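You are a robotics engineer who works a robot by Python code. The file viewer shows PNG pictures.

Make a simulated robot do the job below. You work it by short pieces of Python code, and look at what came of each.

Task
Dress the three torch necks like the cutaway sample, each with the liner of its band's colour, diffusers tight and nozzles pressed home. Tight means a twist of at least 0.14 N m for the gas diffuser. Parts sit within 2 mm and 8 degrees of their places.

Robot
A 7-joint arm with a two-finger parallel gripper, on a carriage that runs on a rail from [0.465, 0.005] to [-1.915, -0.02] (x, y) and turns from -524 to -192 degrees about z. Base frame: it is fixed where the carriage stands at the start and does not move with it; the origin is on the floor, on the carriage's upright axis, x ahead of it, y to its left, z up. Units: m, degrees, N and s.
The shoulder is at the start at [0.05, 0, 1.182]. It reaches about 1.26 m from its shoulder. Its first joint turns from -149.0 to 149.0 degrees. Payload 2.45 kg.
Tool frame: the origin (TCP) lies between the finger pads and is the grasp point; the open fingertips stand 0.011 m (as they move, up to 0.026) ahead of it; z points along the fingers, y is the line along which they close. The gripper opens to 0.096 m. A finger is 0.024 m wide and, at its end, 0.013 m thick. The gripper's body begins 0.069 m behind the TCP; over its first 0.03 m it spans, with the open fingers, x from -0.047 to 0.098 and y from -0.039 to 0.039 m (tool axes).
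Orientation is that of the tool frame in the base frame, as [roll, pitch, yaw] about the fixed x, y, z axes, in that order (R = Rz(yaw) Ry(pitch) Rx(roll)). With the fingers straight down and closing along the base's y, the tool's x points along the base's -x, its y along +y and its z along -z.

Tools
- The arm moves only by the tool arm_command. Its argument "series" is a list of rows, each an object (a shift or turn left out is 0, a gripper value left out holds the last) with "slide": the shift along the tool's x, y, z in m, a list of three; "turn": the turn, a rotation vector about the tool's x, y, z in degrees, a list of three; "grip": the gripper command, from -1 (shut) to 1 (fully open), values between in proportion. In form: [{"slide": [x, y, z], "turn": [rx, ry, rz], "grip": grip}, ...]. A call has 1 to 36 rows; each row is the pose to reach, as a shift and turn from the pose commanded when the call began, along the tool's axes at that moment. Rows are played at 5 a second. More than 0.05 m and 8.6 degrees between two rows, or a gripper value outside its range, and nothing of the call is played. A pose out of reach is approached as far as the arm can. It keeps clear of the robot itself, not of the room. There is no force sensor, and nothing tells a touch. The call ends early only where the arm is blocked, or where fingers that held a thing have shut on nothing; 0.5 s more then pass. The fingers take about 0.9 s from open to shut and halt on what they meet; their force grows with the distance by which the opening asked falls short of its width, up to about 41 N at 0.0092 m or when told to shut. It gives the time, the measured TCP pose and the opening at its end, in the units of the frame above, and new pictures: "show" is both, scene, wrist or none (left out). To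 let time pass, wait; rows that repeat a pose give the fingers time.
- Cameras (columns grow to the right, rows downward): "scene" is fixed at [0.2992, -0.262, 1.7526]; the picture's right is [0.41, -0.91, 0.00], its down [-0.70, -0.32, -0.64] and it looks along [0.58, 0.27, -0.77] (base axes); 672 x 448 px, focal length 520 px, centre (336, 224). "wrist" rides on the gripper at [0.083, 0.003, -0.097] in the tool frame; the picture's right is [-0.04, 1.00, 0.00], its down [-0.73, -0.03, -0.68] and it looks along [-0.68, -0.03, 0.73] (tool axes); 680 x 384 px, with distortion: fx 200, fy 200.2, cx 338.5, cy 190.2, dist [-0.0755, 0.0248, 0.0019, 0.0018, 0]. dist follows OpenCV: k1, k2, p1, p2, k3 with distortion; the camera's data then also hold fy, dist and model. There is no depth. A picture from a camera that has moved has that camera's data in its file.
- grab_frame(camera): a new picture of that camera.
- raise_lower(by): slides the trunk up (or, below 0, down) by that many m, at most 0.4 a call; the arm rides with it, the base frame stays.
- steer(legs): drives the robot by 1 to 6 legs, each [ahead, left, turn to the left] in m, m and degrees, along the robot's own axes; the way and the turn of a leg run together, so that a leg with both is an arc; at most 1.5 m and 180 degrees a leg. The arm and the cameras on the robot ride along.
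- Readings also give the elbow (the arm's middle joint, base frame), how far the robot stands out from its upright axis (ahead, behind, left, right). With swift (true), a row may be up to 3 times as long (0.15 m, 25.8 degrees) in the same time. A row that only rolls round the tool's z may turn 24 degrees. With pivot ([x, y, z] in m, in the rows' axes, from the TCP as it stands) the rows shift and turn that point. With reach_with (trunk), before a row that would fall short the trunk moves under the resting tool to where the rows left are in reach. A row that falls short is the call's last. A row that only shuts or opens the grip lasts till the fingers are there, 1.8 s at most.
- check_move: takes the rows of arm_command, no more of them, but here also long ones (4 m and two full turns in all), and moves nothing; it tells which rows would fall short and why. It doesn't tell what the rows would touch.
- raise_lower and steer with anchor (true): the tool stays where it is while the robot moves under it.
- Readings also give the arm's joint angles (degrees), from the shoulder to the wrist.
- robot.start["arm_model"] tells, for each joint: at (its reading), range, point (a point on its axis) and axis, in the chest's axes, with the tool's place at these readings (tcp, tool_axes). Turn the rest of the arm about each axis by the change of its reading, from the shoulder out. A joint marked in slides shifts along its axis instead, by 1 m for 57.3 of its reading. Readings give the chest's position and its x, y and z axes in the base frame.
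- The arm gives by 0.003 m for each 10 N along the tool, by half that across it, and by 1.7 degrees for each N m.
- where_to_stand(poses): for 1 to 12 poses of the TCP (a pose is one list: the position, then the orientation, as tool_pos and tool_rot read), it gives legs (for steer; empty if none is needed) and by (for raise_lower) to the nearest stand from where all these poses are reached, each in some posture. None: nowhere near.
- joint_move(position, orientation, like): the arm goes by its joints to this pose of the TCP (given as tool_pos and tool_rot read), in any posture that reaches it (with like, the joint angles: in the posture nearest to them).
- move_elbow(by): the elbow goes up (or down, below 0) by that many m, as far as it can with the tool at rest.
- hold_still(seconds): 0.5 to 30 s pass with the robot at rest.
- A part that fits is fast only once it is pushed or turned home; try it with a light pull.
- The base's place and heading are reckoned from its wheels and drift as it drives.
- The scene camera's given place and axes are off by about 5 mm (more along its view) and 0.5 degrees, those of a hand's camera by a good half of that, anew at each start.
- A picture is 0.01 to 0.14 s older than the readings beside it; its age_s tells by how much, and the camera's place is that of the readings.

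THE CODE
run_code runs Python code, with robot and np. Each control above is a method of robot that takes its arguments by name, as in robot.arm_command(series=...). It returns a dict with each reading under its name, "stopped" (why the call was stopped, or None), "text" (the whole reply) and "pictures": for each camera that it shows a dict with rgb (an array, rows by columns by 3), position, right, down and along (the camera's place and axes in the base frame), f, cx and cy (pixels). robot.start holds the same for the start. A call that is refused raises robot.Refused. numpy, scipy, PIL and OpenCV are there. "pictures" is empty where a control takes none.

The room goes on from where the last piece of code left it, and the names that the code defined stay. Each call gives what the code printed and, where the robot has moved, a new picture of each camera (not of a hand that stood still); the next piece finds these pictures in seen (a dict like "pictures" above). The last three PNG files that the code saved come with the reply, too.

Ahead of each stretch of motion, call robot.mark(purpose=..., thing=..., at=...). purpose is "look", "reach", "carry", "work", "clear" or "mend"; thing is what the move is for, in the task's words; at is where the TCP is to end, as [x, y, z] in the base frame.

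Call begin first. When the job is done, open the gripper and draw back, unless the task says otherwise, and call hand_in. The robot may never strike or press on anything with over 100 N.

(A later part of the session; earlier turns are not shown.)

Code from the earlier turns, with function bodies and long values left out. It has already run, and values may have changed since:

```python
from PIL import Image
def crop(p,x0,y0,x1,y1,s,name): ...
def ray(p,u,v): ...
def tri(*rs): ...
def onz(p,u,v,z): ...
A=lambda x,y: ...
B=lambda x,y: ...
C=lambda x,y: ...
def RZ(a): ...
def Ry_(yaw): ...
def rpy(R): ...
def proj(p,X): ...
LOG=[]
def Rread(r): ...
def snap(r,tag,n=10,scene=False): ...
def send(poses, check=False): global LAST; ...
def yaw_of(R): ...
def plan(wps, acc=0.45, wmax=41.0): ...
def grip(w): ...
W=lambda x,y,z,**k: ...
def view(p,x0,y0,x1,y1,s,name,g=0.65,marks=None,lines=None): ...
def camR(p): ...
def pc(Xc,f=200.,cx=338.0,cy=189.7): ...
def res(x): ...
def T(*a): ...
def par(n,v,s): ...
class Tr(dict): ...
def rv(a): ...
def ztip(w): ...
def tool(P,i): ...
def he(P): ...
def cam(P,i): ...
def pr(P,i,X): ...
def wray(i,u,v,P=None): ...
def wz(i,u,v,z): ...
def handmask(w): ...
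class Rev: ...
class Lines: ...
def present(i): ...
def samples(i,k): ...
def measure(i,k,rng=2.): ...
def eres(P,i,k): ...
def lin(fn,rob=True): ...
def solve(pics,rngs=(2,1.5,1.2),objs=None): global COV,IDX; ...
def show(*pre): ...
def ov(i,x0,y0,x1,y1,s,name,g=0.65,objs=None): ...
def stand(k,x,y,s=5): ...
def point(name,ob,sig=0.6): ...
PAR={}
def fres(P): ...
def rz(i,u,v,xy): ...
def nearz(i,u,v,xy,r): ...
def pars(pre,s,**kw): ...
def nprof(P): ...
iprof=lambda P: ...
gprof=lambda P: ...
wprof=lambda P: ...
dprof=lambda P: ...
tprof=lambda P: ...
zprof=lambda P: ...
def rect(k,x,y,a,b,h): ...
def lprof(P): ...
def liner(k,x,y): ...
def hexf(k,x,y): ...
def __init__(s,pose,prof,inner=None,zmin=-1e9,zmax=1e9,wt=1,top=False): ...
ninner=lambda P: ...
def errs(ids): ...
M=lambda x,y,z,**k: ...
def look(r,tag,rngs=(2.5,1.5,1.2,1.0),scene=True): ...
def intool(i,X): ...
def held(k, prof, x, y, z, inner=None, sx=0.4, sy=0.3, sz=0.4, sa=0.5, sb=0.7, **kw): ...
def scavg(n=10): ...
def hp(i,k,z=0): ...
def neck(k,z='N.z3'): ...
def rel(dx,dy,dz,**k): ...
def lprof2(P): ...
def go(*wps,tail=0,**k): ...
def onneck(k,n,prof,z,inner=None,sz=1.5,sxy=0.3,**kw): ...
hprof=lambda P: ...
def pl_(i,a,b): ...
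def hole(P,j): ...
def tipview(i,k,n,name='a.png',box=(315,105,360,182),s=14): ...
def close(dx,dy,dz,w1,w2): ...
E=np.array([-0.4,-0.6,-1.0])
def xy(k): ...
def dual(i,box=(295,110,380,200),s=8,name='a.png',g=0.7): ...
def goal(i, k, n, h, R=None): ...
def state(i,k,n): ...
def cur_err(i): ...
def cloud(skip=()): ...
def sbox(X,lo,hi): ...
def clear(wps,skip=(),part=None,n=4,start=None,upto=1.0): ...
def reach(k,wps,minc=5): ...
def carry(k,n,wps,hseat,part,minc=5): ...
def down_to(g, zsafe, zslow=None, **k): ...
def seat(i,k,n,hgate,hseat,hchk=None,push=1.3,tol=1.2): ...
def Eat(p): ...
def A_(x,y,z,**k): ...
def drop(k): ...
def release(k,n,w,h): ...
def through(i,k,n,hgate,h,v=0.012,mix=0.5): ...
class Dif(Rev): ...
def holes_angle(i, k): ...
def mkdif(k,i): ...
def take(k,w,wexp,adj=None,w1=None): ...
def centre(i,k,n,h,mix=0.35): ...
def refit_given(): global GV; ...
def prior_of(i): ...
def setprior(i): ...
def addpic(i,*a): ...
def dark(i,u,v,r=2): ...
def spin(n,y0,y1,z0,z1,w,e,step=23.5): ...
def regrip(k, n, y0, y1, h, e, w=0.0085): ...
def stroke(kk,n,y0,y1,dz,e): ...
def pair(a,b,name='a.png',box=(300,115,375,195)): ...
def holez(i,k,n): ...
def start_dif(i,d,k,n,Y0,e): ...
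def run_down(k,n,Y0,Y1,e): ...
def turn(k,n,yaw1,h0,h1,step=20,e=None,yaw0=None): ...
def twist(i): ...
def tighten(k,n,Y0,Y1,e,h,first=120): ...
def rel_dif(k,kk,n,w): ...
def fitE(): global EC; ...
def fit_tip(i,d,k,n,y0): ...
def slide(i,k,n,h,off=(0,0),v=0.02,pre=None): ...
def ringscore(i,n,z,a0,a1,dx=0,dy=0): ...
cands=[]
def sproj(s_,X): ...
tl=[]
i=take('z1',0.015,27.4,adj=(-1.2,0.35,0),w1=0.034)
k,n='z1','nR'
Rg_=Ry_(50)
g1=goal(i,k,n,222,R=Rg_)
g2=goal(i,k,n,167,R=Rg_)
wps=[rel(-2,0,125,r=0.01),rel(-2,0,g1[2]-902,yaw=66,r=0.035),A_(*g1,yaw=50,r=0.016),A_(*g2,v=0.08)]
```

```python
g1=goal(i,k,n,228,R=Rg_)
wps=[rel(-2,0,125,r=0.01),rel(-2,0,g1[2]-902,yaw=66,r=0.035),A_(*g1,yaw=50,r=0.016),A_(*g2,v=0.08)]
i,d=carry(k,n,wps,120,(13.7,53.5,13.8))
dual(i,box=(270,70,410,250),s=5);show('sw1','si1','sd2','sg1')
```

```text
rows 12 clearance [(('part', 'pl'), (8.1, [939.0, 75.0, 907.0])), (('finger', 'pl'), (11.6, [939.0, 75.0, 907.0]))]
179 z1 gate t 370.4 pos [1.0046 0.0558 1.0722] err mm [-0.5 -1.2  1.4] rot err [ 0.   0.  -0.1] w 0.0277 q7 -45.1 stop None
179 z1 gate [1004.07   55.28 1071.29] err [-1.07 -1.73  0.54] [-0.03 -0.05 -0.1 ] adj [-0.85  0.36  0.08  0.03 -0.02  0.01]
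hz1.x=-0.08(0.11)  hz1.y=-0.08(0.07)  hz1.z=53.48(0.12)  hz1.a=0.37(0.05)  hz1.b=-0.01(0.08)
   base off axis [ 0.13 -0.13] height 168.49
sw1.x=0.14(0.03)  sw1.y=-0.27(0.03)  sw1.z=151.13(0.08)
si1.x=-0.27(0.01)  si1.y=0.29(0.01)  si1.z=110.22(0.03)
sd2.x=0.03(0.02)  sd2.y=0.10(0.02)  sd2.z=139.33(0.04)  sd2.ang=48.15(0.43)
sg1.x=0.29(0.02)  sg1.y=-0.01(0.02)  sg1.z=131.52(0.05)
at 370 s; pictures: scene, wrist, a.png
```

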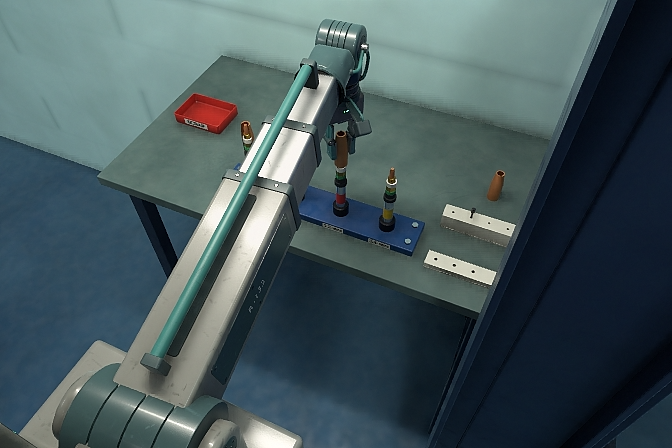

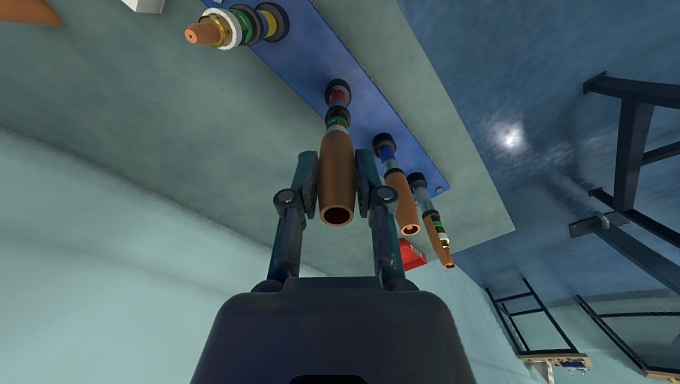

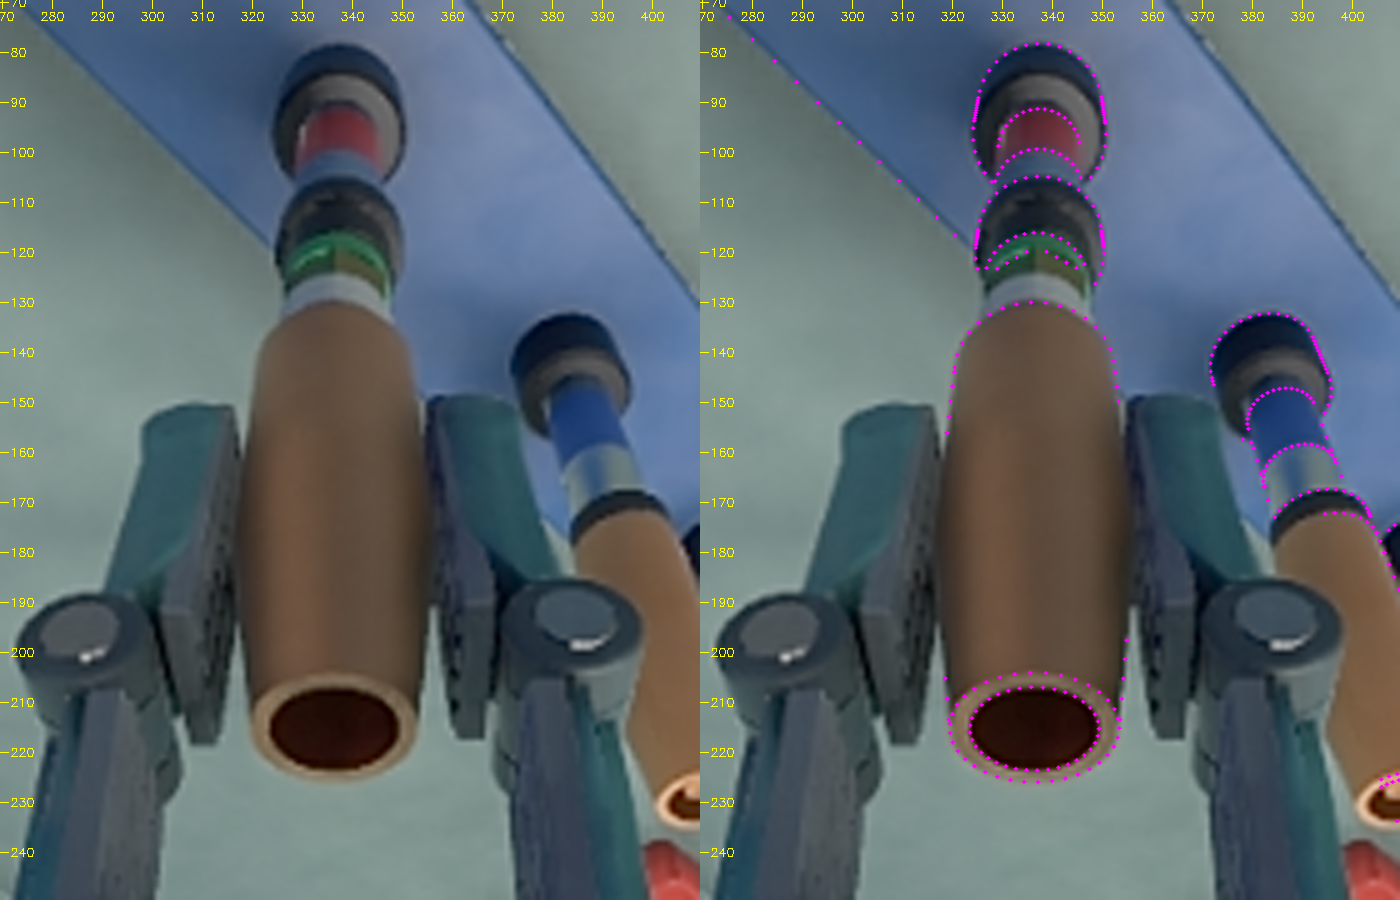

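```python
i,d=through(i,k,n,161.5,156,mix=0.5)
assert d[2]<158.5
i,d=slide(i,k,n,145.5,v=0.02)
assert d[2]<148.3
i,d=slide(i,k,n,126.5,off=(-0.15,0.15),pre=(134,0.035),v=0.015)
dual(i,box=(270,70,410,250),s=5)
```

```text
180 z1 in t 372.1 pos [1.0032 0.0552 1.0593] err mm [-1.9 -1.9 -0.4] rot err [ 0.01 -0.14 -0.1 ] w 0.0277 q7 -45.1 stop None
180 z1 in [1003.18   55.44 1059.41] err [-1.9  -1.67 -0.31] [-0.01 -0.09 -0.1 ] adj [-0.53  0.84 -0.11 -0.02  0.02 -0.03]
   base off axis [-0.69  0.05] height 156.63
181 z1 down t 373.2 pos [1.0035 0.0545 1.0505] err mm [-1.6 -2.5  1.3] rot err [ 0.   0.  -0.1] w 0.0277 q7 -45.2 stop None
181 z1 down [1003.78   54.54 1050.6 ] err [-1.3  -2.48  1.41] [-0.01 -0.06 -0.09] adj [-0.35  0.38  0.23 -0.04  0.   -0.01]
   base off axis [-0.1  -0.84] height 147.83
hz1.x=-0.13(0.08)  hz1.y=-0.10(0.05)  hz1.z=53.45(0.11)  hz1.a=0.38(0.03)  hz1.b=-0.07(0.06)
182 z1 down t 374.6 pos [1.003  0.057  1.0305] err mm [-2.  -0.1  0.3] rot err [ 0.   0.  -0.1] w 0.0277 q7 -45.1 stop None
182 z1 down [1003.81   55.99 1030.75] err [-1.15 -1.12  0.59] [-0.06 -0.01 -0.11] adj [ 0.38  0.24  0.22 -0.06  0.01 -0.05]
   base off axis [-0.14  0.54] height 128.0
hz1.x=-0.09(0.07)  hz1.y=-0.09(0.04)  hz1.z=53.43(0.11)  hz1.a=0.38(0.03)  hz1.b=-0.05(0.05)
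at 375 s; pictures: scene, wrist, a.png
```

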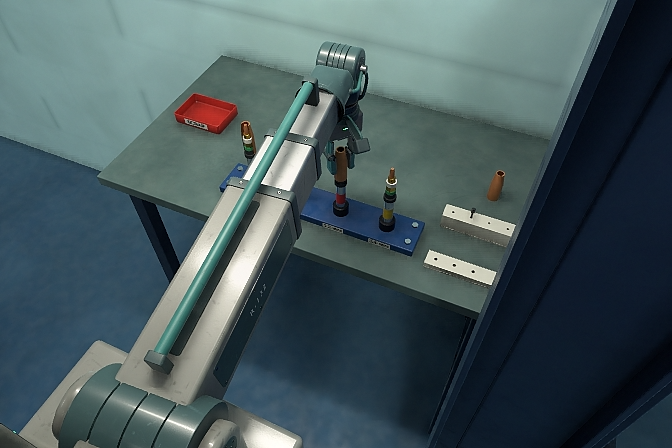

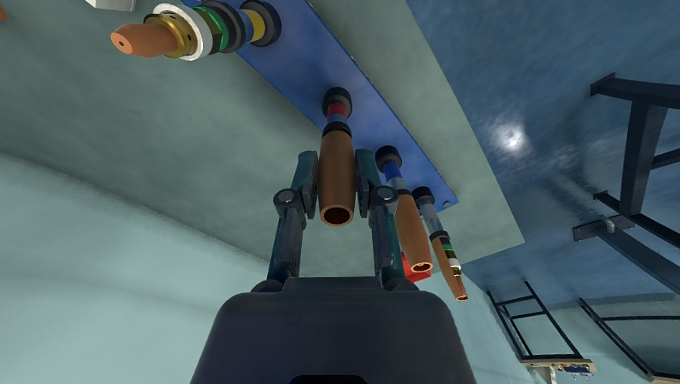

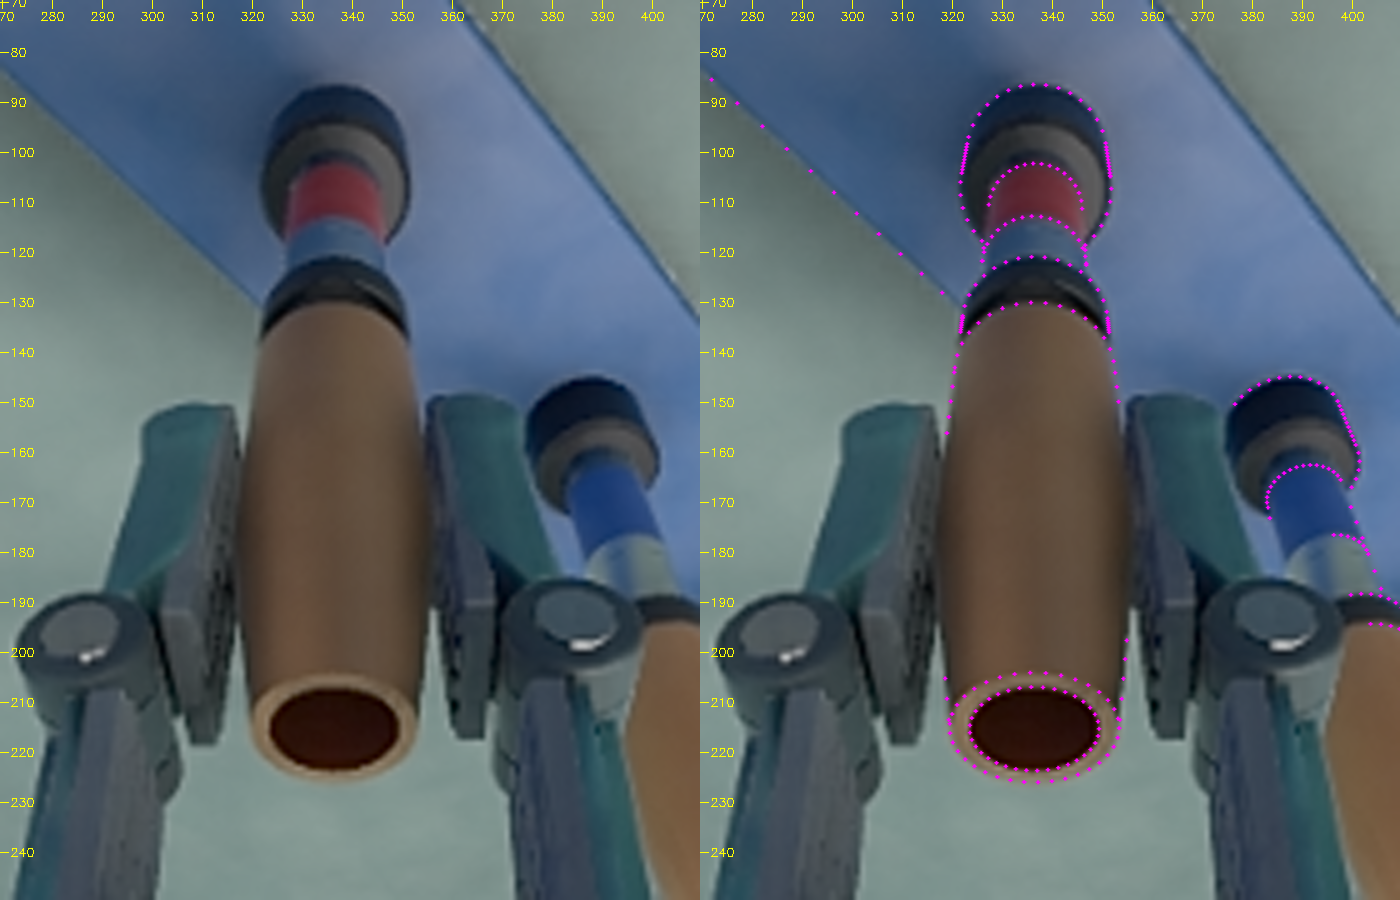

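```python
robot.mark(purpose='work',thing='nozzle',at=[float(x) for x in goal(i,k,n,120)/1e3])
i,d=slide(i,k,n,111.5,off=(-0.1,0.1),v=0.012)
assert d[2]<121
i,d=slide(i,k,n,122.3,off=(-0.1,0.1),v=0.02)
dual(i,box=(270,70,410,250),s=5)
```

```text
183 z1 down t 376.1 pos [1.0029 0.0553 1.0234] err mm [-2.2 -1.8  8.3] rot err [ 0.15 -0.13 -0.1 ] w 0.0277 q7 -45.1 stop None
183 z1 down [1003.86   55.29 1022.7 ] err [-1.25 -1.8   7.57] [-0.01 -0.17 -0.15] adj [ 0.34 -0.1  -0.08 -0.08  0.   -0.07]
   base off axis [ 0.01 -0.14] height 119.96
hz1.x=-0.05(0.07)  hz1.y=-0.07(0.04)  hz1.z=53.43(0.11)  hz1.a=0.34(0.03)  hz1.b=-0.01(0.05)
184 z1 down t 377.0 pos [1.0029 0.0553 1.0234] err mm [-2.1 -1.8 -2.5] rot err [ 0.09 -0.21 -0.1 ] w 0.0277 q7 -45.0 stop None
184 z1 down [1003.85   55.35 1022.66] err [-1.14 -1.76 -3.27] [-0.09 -0.28 -0.2 ] adj [ 0.31 -0.04 -0.13 -0.11 -0.04 -0.11]
   base off axis [ 0.07 -0.16] height 119.91
hz1.x=-0.02(0.06)  hz1.y=-0.05(0.04)  hz1.z=53.43(0.11)  hz1.a=0.30(0.03)  hz1.b=0.03(0.04)
at 377 s; pictures: scene, wrist, a.png
```

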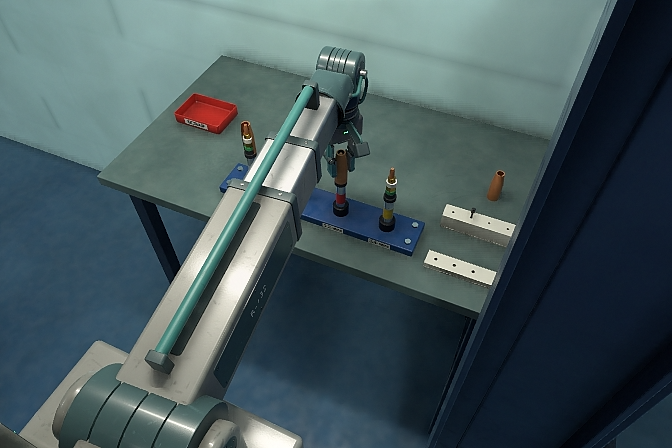

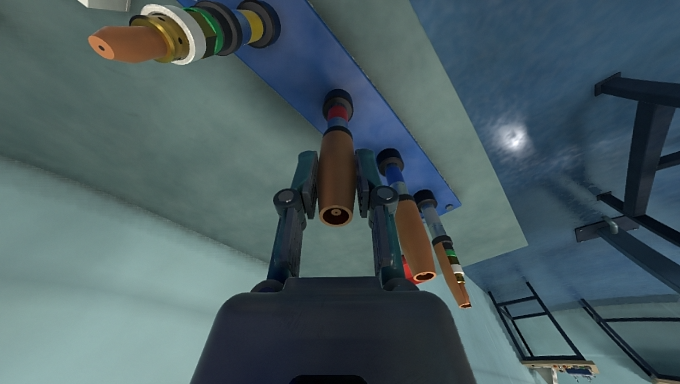

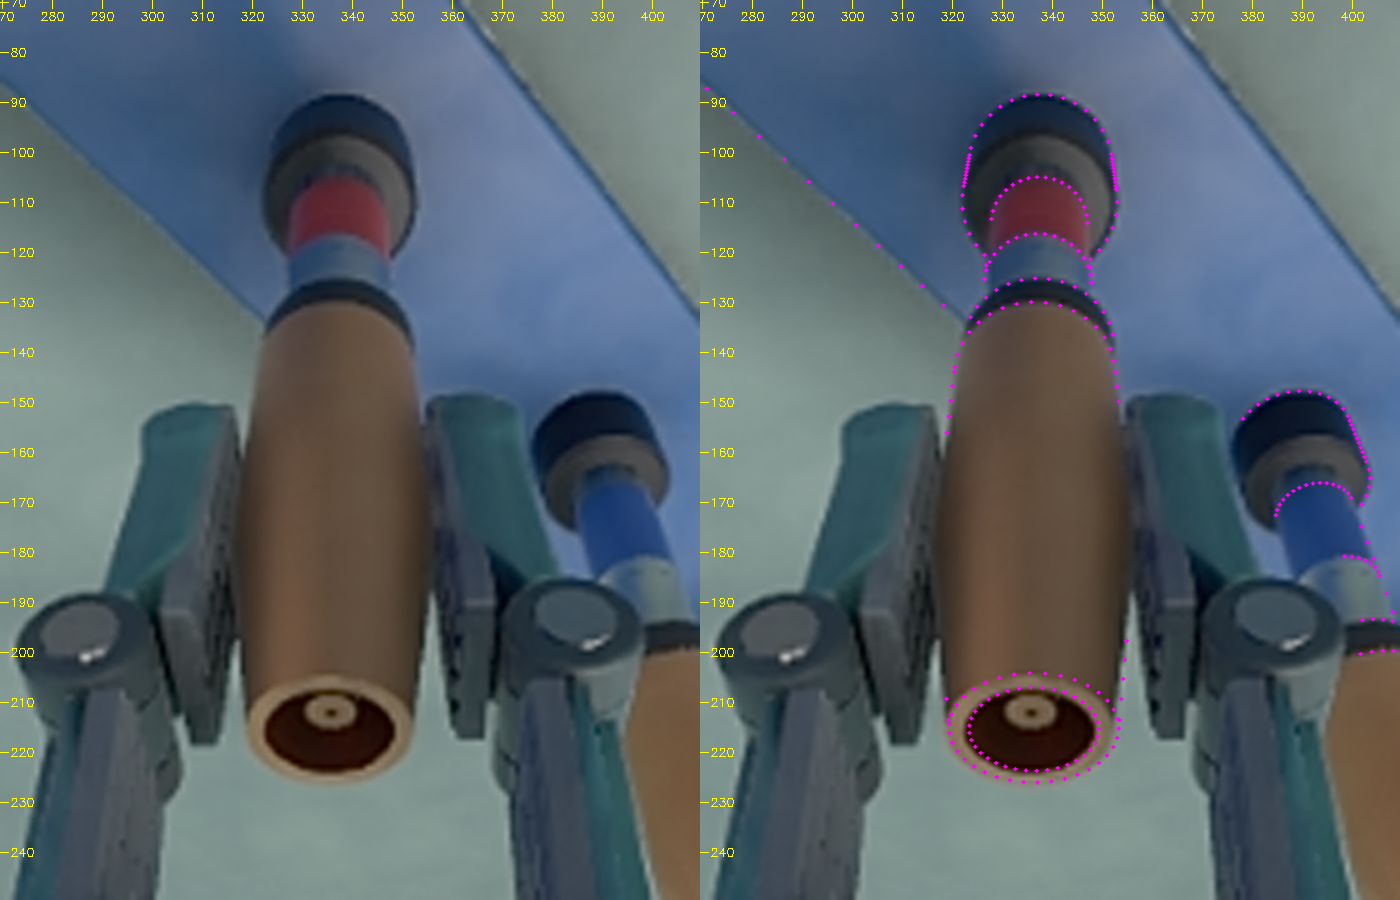

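```python
i=release(k,n,0.047,120)
x,y=xy('z3');zt=PAR['zt']
wps=[rel(0,0,66,r=0.012),A_(1090,-50,1092,yaw=38,w=0.05,r=0.05),A_(x,y,zt+138,yaw=20,r=0.025),A_(x,y,zt+52.5,v=0.10)]
c_=clear(wps,skip=['z3','sz1'],n=10);assert c_>5
i,X=reach('z3',wps,minc=-1)
dual(i,box=(270,90,410,250),s=5)
```

```text
185 rel z1 t 377.8 pos [1.0045 0.0543 1.0234] err mm [-0.5 -2.8 -2.5] rot err [ 0.09 -0.21 -0.1 ] w 0.0468 q7 -45.0 stop None
sz1.x=-0.30(0.09)  sz1.y=-0.22(0.09)  sz1.z=120.34(0.13)
rows 16 clearance [(('knuckle', 'st2'), (8.6, [1005.0, 57.0, 1029.0])), (('finger', 'sw1'), (12.5, [1005.0, 57.0, 1029.0])), (('finger', 'sd2'), (13.4, [1005.0, 57.0, 1029.0])), (('finger', 'st2'), (14.3, [1009.0, 51.0, 1075.0])), (('finger', 'slR'), (18.3, [1005.0, 57.0, 1033.0])), (('finger', 'nR'), (18.6, [1005.0, 57.0, 1029.0])), (('finger', 'sg1'), (18.6, [1005.0, 57.0, 1029.0])), (('finger', 'si1'), (23.9, [1005.0, 57.0, 1029.0])), (('knuckle', 'sd2'), (25.1, [1005.0, 57.0, 1029.0]))]
rows 16 clearance [(('knuckle', 'sz1'), (1.7, [1005.0, 57.0, 1029.0])), (('finger', 'sz1'), (7.4, [1010.0, 50.0, 1080.0])), (('knuckle', 'st2'), (8.6, [1005.0, 57.0, 1029.0])), (('finger', 'sw1'), (12.5, [1005.0, 57.0, 1029.0]))]
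186 at z3 t 381.6 pos [ 1.207  -0.2456  0.9028] err mm [-0.9 -0.1 -0.6] rot err [-0.2   0.25  0.1 ] w 0.0496 q7 -36.8 stop None
186 at z3 [1207.38 -245.93  902.9 ] err [-0.57 -0.41 -0.46] [-0.12  0.22  0.03] adj [ 0.64  0.13  0.26  0.03  0.   -0.08]
   part in tool [ 0.88  0.02 53.59]
at 382 s; pictures: scene, wrist, a.png
```

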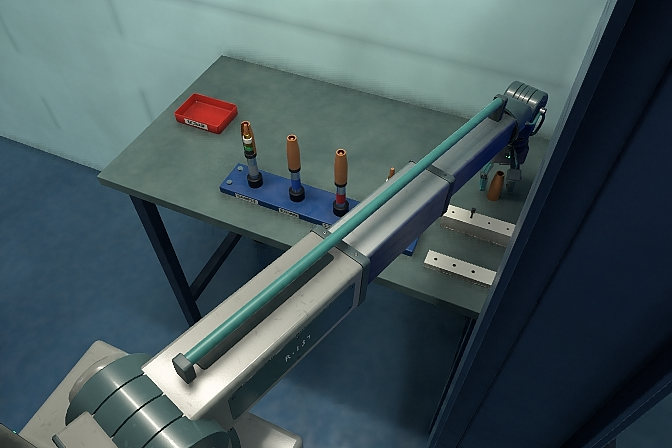

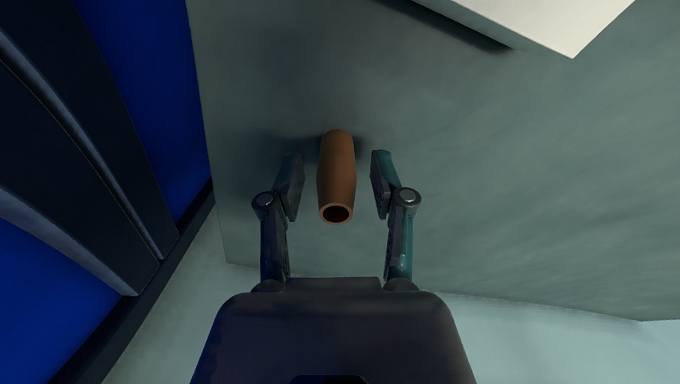

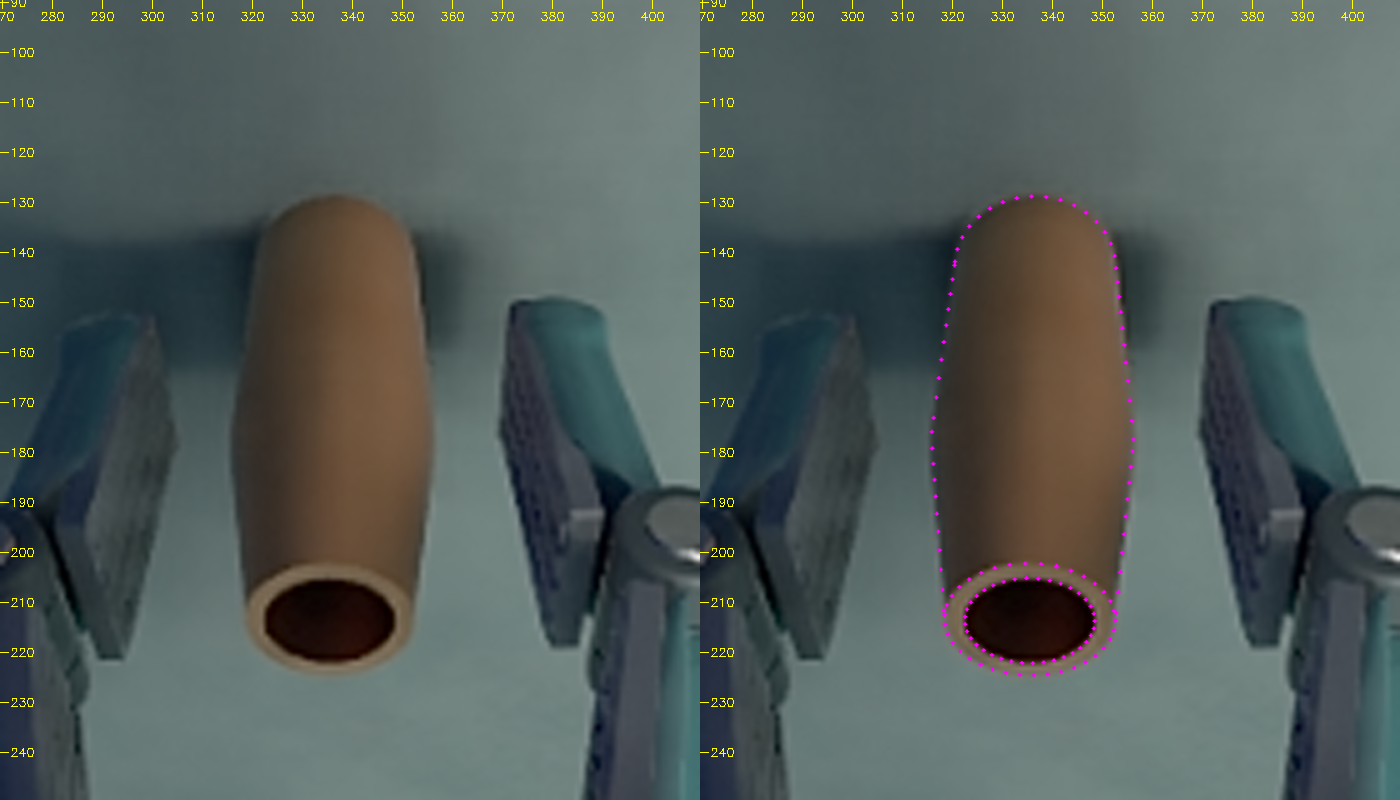

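```python
i=take('z3',0.015,27.4)
k,n='z3','nY';Rg_=Ry_(0)
g1=goal(i,k,n,232,R=Rg_);g2=goal(i,k,n,167,R=Rg_)
wps=[rel(0,0,80,r=0.05),A_(1080,-126,g1[2],yaw=6,r=0.06),A_(*g1,yaw=0,r=0.018),A_(*g2,v=0.08)]
i,d=carry(k,n,wps,120,(13.7,53.6,13.8),minc=15)
dual(i,box=(270,70,410,250),s=5);show('sw3','si3','sd3','sg3')
```

```text
187 grip z3 t 382.6 pos [ 1.207  -0.2458  0.9026] err mm [-0.9 -0.3 -0.8] rot err [-0.2   0.25  0.1 ] w 0.027 q7 -36.8 stop None
187 grip z3 [1207.47 -246.09  902.8 ] err [-0.48 -0.57 -0.56] [-0.11  0.22  0.03] adj [ 0.68  0.21  0.31  0.04  0.01 -0.08]
hz3.x=1.06(0.19)  hz3.y=0.10(0.13)  hz3.z=53.49(0.21)  hz3.a=-0.11(0.10)  hz3.b=-0.06(0.13)
before [ 0.9175  0.1988 53.5109] width 0.027
rows 15 clearance []
188 z3 gate t 386.2 pos [ 1.0055 -0.0548  1.0706] err mm [-2.1 -1.8 -0.2] rot err [ 0.3 -0.1 -0.1] w 0.027 q7 -5.2 stop None
188 z3 gate [1005.45  -55.34 1070.63] err [-2.17 -2.33 -0.2 ] [ 0.27 -0.17 -0.23] adj [ 0.27 -0.92  0.24 -0.01 -0.05 -0.07]
hz3.x=0.97(0.11)  hz3.y=0.09(0.06)  hz3.z=53.52(0.16)  hz3.a=-0.10(0.05)  hz3.b=-0.09(0.08)
   base off axis [-0.6  -0.44] height 167.79
sw3.x=0.10(0.05)  sw3.y=-0.56(0.05)  sw3.z=150.50(0.26)
si3.x=-0.41(0.01)  si3.y=-0.48(0.01)  si3.z=110.21(0.03)
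sd3.x=-0.07(0.02)  sd3.y=0.14(0.02)  sd3.z=139.46(0.04)  sd3.ang=15.89(0.40)
sg3.x=-0.03(0.02)  sg3.y=-0.51(0.02)  sg3.z=131.44(0.07)
at 386 s; pictures: scene, wrist, a.png
```

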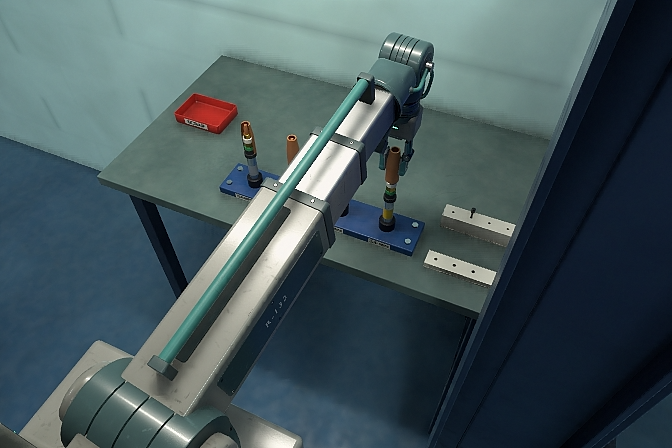

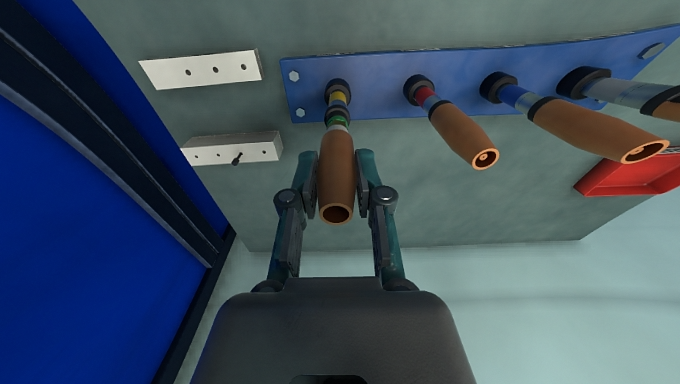

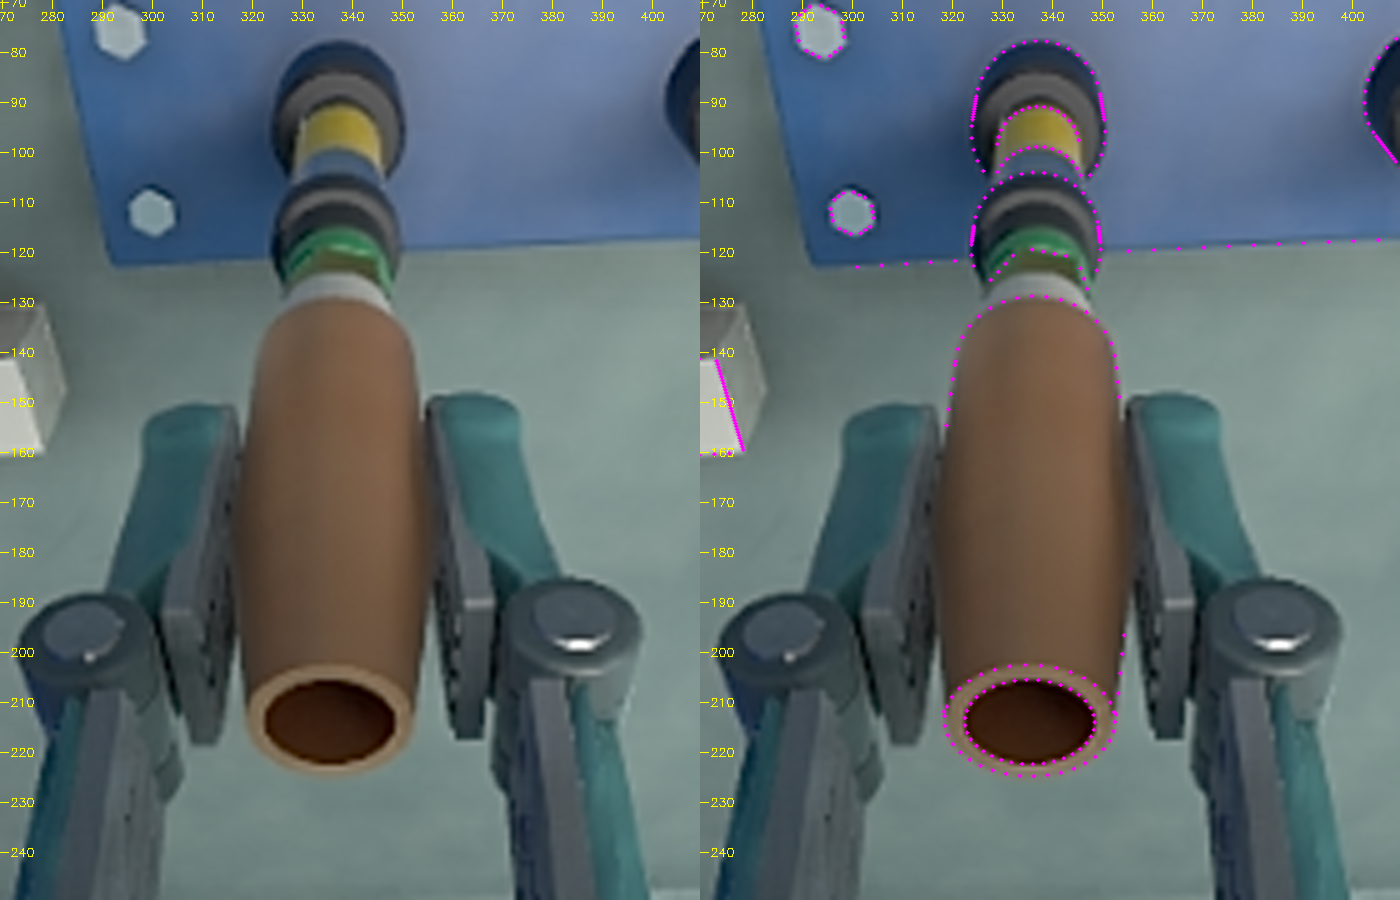

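```python
i,d=slide(i,k,n,156,off=(0.3,-0.2),pre=(163,0.01),v=0.012)
assert d[2]<158.7
i,d=slide(i,k,n,145.5,off=(0.1,0),v=0.02)
assert d[2]<148.3
i,d=slide(i,k,n,126.5,off=(-0.2,-0.3),pre=(134,0.035),v=0.015)
dual(i,box=(270,70,410,250),s=5)
```

```text
189 z3 down t 387.7 pos [ 1.0057 -0.055   1.0582] err mm [-2.  -1.5 -1.6] rot err [ 0.3 -0.2 -0.1] w 0.027 q7 -5.2 stop None
189 z3 down [1005.68  -54.69 1059.66] err [-2.01 -1.22 -0.19] [ 0.28 -0.2  -0.22] adj [-0.62  0.04  1.16  0.    0.01 -0.12]
   base off axis [-0.36  0.21] height 156.84
hz3.x=0.98(0.09)  hz3.y=0.09(0.05)  hz3.z=53.51(0.14)  hz3.a=-0.10(0.04)  hz3.b=-0.09(0.07)
190 z3 down t 388.8 pos [ 1.0058 -0.0539  1.0486] err mm [-1.7 -0.6 -0.7] rot err [ 0.3 -0.2 -0.1] w 0.027 q7 -5.2 stop None
190 z3 down [1005.75  -54.58 1048.51] err [-1.73 -1.27 -0.82] [ 0.27 -0.18 -0.22] adj [ 0.3  -0.88  0.19  0.01 -0.03 -0.12]
   base off axis [-0.32  0.3 ] height 145.69
hz3.x=1.01(0.08)  hz3.y=0.09(0.05)  hz3.z=53.50(0.13)  hz3.a=-0.10(0.03)  hz3.b=-0.08(0.06)
191 z3 down t 390.2 pos [ 1.0066 -0.0557  1.0304] err mm [-0.6 -2.1  0.1] rot err [ 0.3 -0.1 -0.1] w 0.027 q7 -5.3 stop None
191 z3 down [1006.07  -55.59 1029.71] err [-1.17 -1.96 -0.6 ] [ 0.33 -0.07 -0.22] adj [-0.25 -0.21 -0.44  0.01 -0.02 -0.08]
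   base off axis [-0.11 -0.64] height 126.9
hz3.x=1.02(0.07)  hz3.y=0.09(0.04)  hz3.z=53.49(0.13)  hz3.a=-0.10(0.03)  hz3.b=-0.08(0.06)
at 390 s; pictures: scene, wrist, a.png
```

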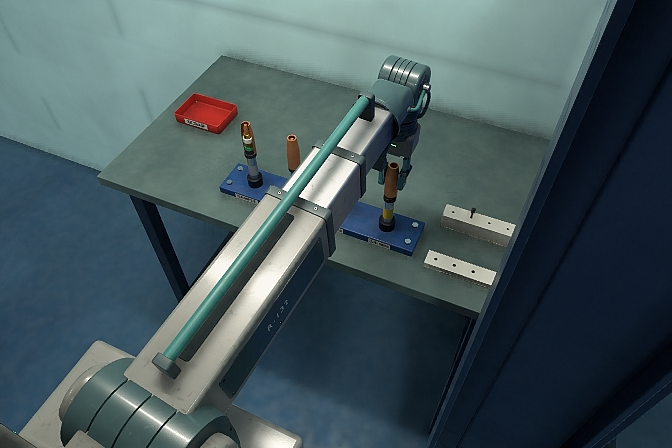

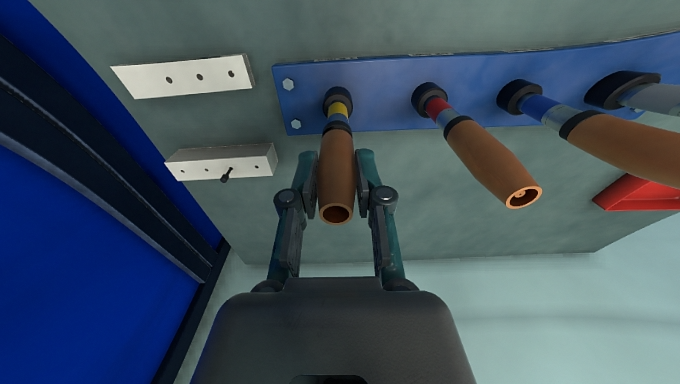

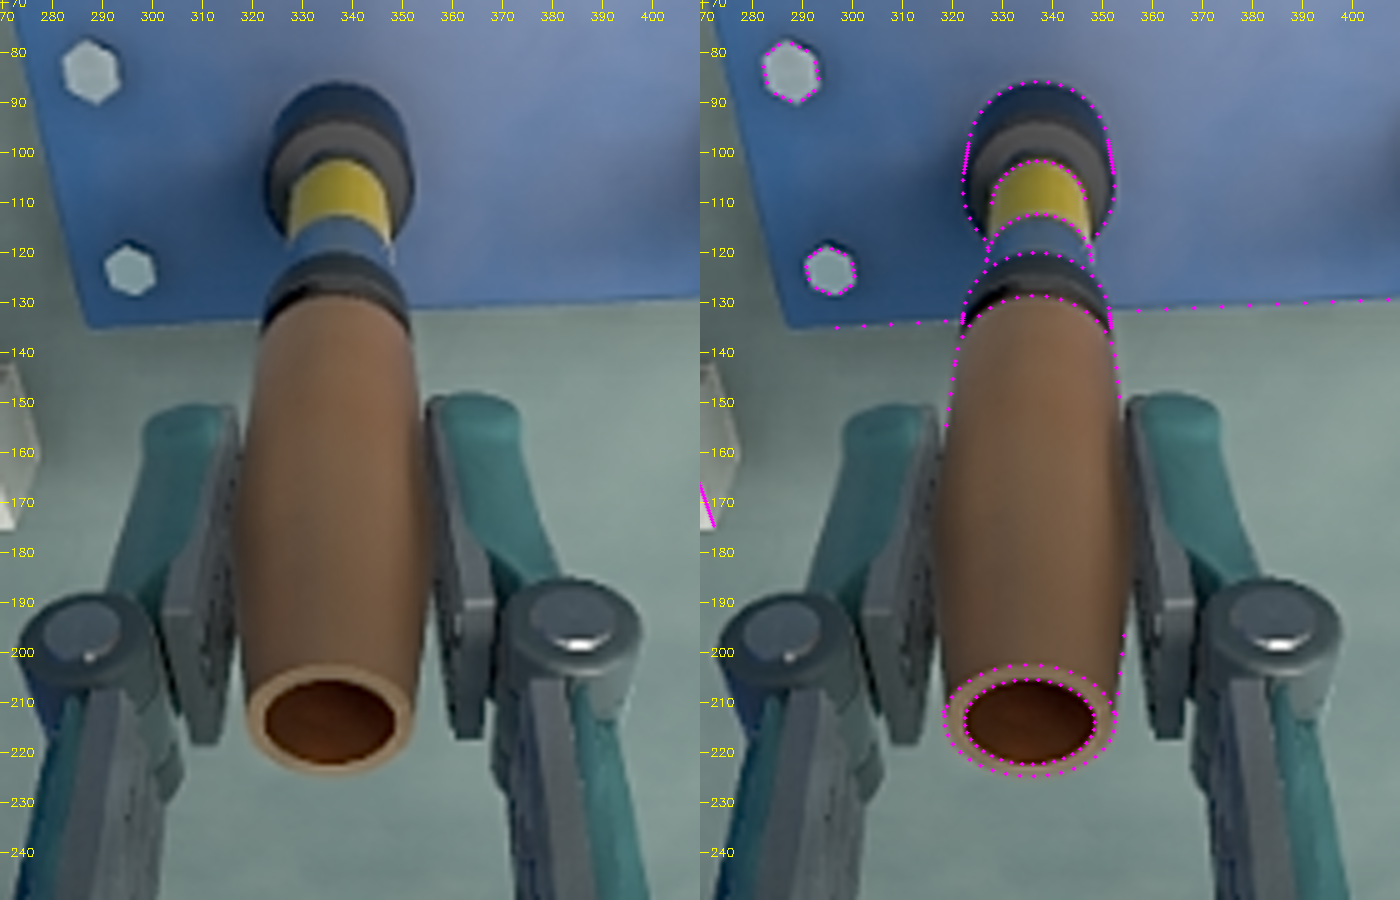

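```python
robot.mark(purpose='work',thing='nozzle',at=[float(x) for x in goal(i,k,n,120)/1e3])
i,d=slide(i,k,n,111.8,off=(-0.1,-0.2),v=0.012)
assert d[2]<121
i,d=slide(i,k,n,122.7,off=(-0.1,-0.2),v=0.02)
dual(i,box=(270,70,410,250),s=5)
```

```text
192 z3 down t 391.8 pos [ 1.0062 -0.0551  1.0223] err mm [-1.3 -1.5  6.7] rot err [ 0.1 -0.3 -0.3] w 0.027 q7 -5.1 stop None
192 z3 down [1005.95  -54.63 1022.84] err [-1.52 -1.    7.25] [ 0.22 -0.34 -0.28] adj [-0.23  0.26  0.76  0.09 -0.03 -0.06]
   base off axis [-0.06  0.21] height 120.06
hz3.x=1.08(0.07)  hz3.y=0.08(0.04)  hz3.z=53.47(0.12)  hz3.a=-0.08(0.03)  hz3.b=-0.03(0.05)
193 z3 down t 392.7 pos [ 1.0063 -0.0551  1.0222] err mm [-1.  -1.6 -4.3] rot err [ 0.2 -0.2 -0.3] w 0.027 q7 -5.1 stop None
193 z3 down [1005.96  -54.67 1022.8 ] err [-1.31 -1.19 -3.67] [ 0.28 -0.27 -0.31] adj [-0.33  0.16  0.8   0.08 -0.07 -0.08]
   base off axis [-0.15  0.2 ] height 120.03
hz3.x=1.12(0.07)  hz3.y=0.07(0.04)  hz3.z=53.45(0.12)  hz3.a=-0.06(0.02)  hz3.b=0.00(0.05)
at 393 s; pictures: scene, wrist, a.png
```

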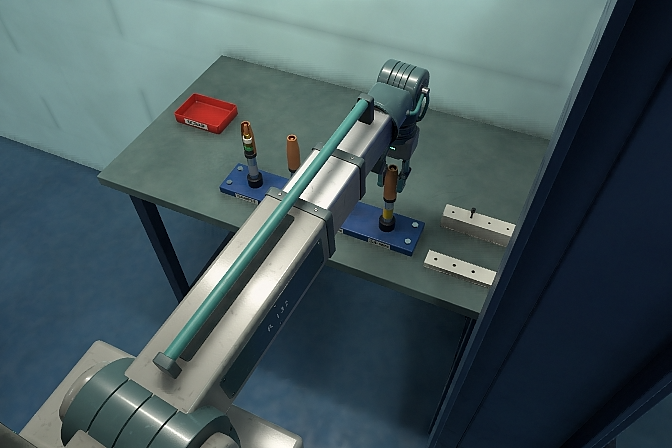

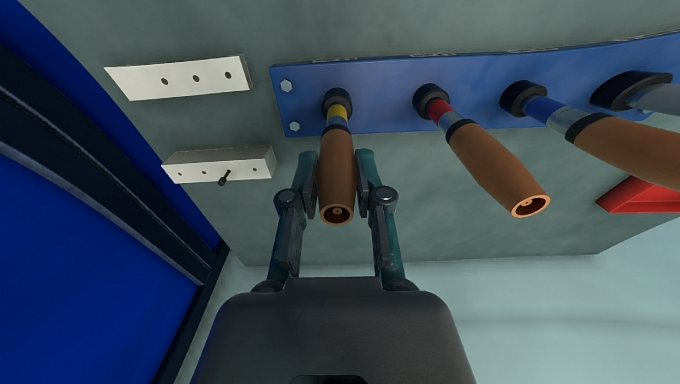

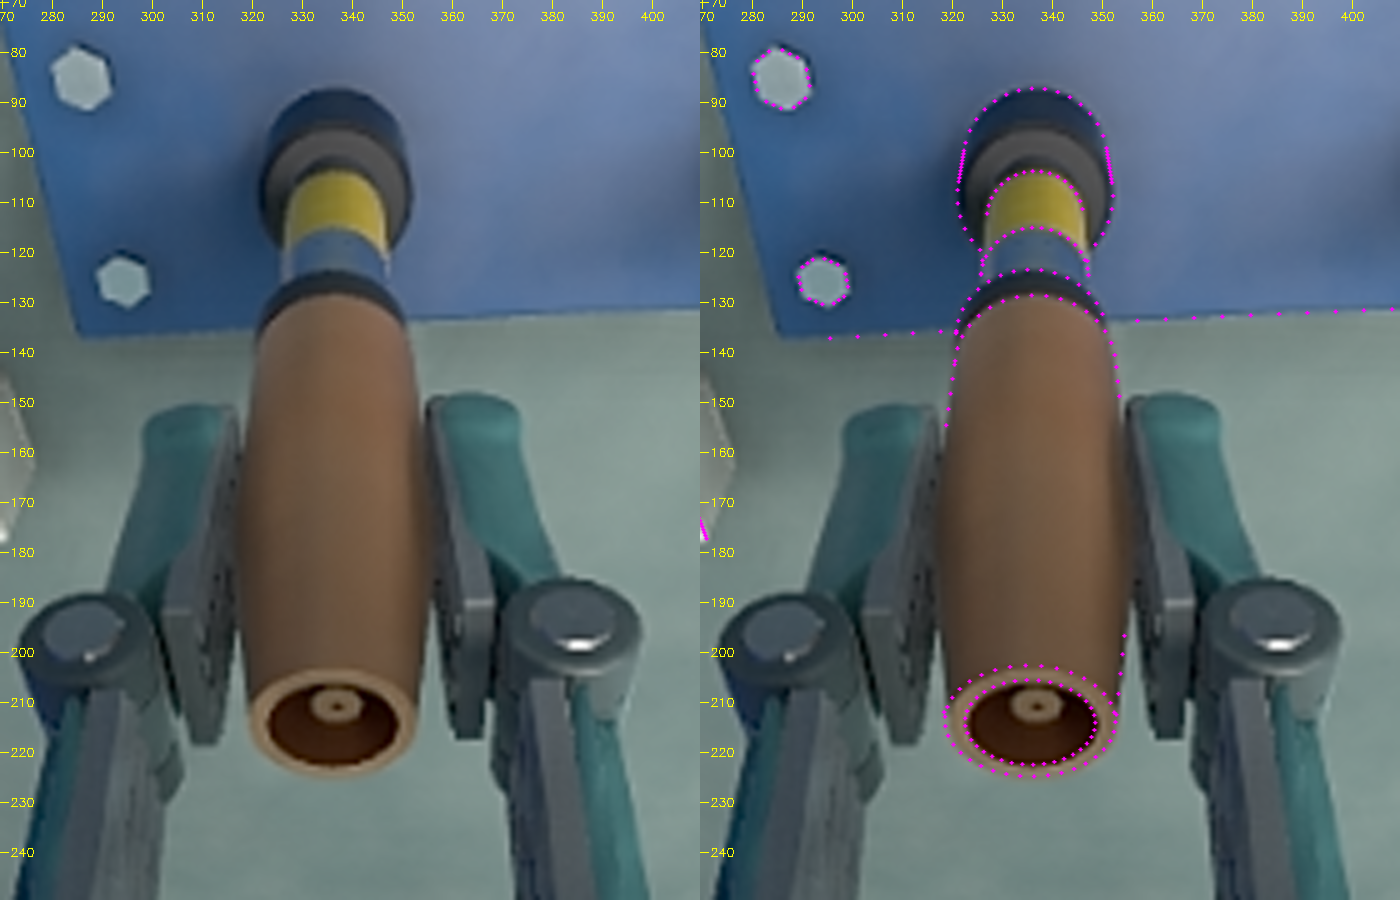

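```python
i=release(k,n,0.05,120)
wps=[rel(0,0,85,w=0.08,r=0.025),rel(-30,0,145,w=0.096)]
assert clear(wps,skip=['sz3'])>5
robot.mark(purpose='clear',thing='nozzle',at=[float(x) for x in wps[-1]['p']])
r=go(*wps,tail=1);i=look(r,'end');show('sz','si')
for n_ in ('nY','nR','nB','nS'):
    zs=np.arange(194,203,0.1);s_=[ringscore(i,n_,z,-70,70) for z in zs];print(n_,zs[np.argmax(s_)].round(1))
view(LOG[i],200,30,640,220,3,'a.png',g=0.8)
view(LOG[i]['scene'],160,70,530,290,4,'b.png',g=0.8);
view(robot.start['pictures']['scene'],160,70,530,290,4,'c.png',g=0.8);
```

```text
194 rel z3 t 393.4 pos [ 1.006  -0.0544  1.0263] err mm [-1.3 -0.9 -0.2] rot err [-0.   0.1  0.1] w 0.0501 q7 -5.4 stop None
sz3.x=-0.48(0.11)  sz3.y=0.08(0.05)  sz3.z=120.42(0.12)
rows 6 clearance [(('knuckle', 'st3'), (9.1, [1007.0, -54.0, 1030.0])), (('finger', 'sw3'), (14.2, [1007.0, -54.0, 1030.0])), (('finger', 'sd3'), (15.5, [1007.0, -54.0, 1030.0])), (('finger', 'sg3'), (20.3, [1007.0, -54.0, 1030.0]))]
195 end t 395.3 pos [ 0.9742 -0.0557  1.1698] err mm [-3.1 -2.2 -1.7] rot err [ 0.2 -0.1  0.2] w 0.0963 q7 -5.7 stop None
195 end [ 974.89  -55.2  1169.61] err [-2.39 -1.72 -1.86] [ 0.07 -0.18  0.04] adj [ 0.76  0.49  0.32 -0.03 -0.07 -0.11]
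sz2.x=-0.16(0.03)  sz2.y=-0.11(0.04)  sz2.z=119.89(0.05)  sz1.x=-0.32(0.04)  sz1.y=-0.26(0.04)  sz1.z=120.22(0.05)  sz3.x=-0.42(0.10)  sz3.y=0.05(0.05)  sz3.z=120.36(0.12)
si2.x=-0.58(0.01)  si2.y=-0.13(0.01)  si2.z=110.22(0.03)  si1.x=-0.26(0.01)  si1.y=0.28(0.01)  si1.z=110.25(0.03)  si3.x=-0.41(0.01)  si3.y=-0.47(0.01)  si3.z=110.23(0.03)
nY 198.9
nR 198.0
nB 197.9
nS 197.6
at 395 s; pictures: scene, wrist, a.png, b.png, c.png
```

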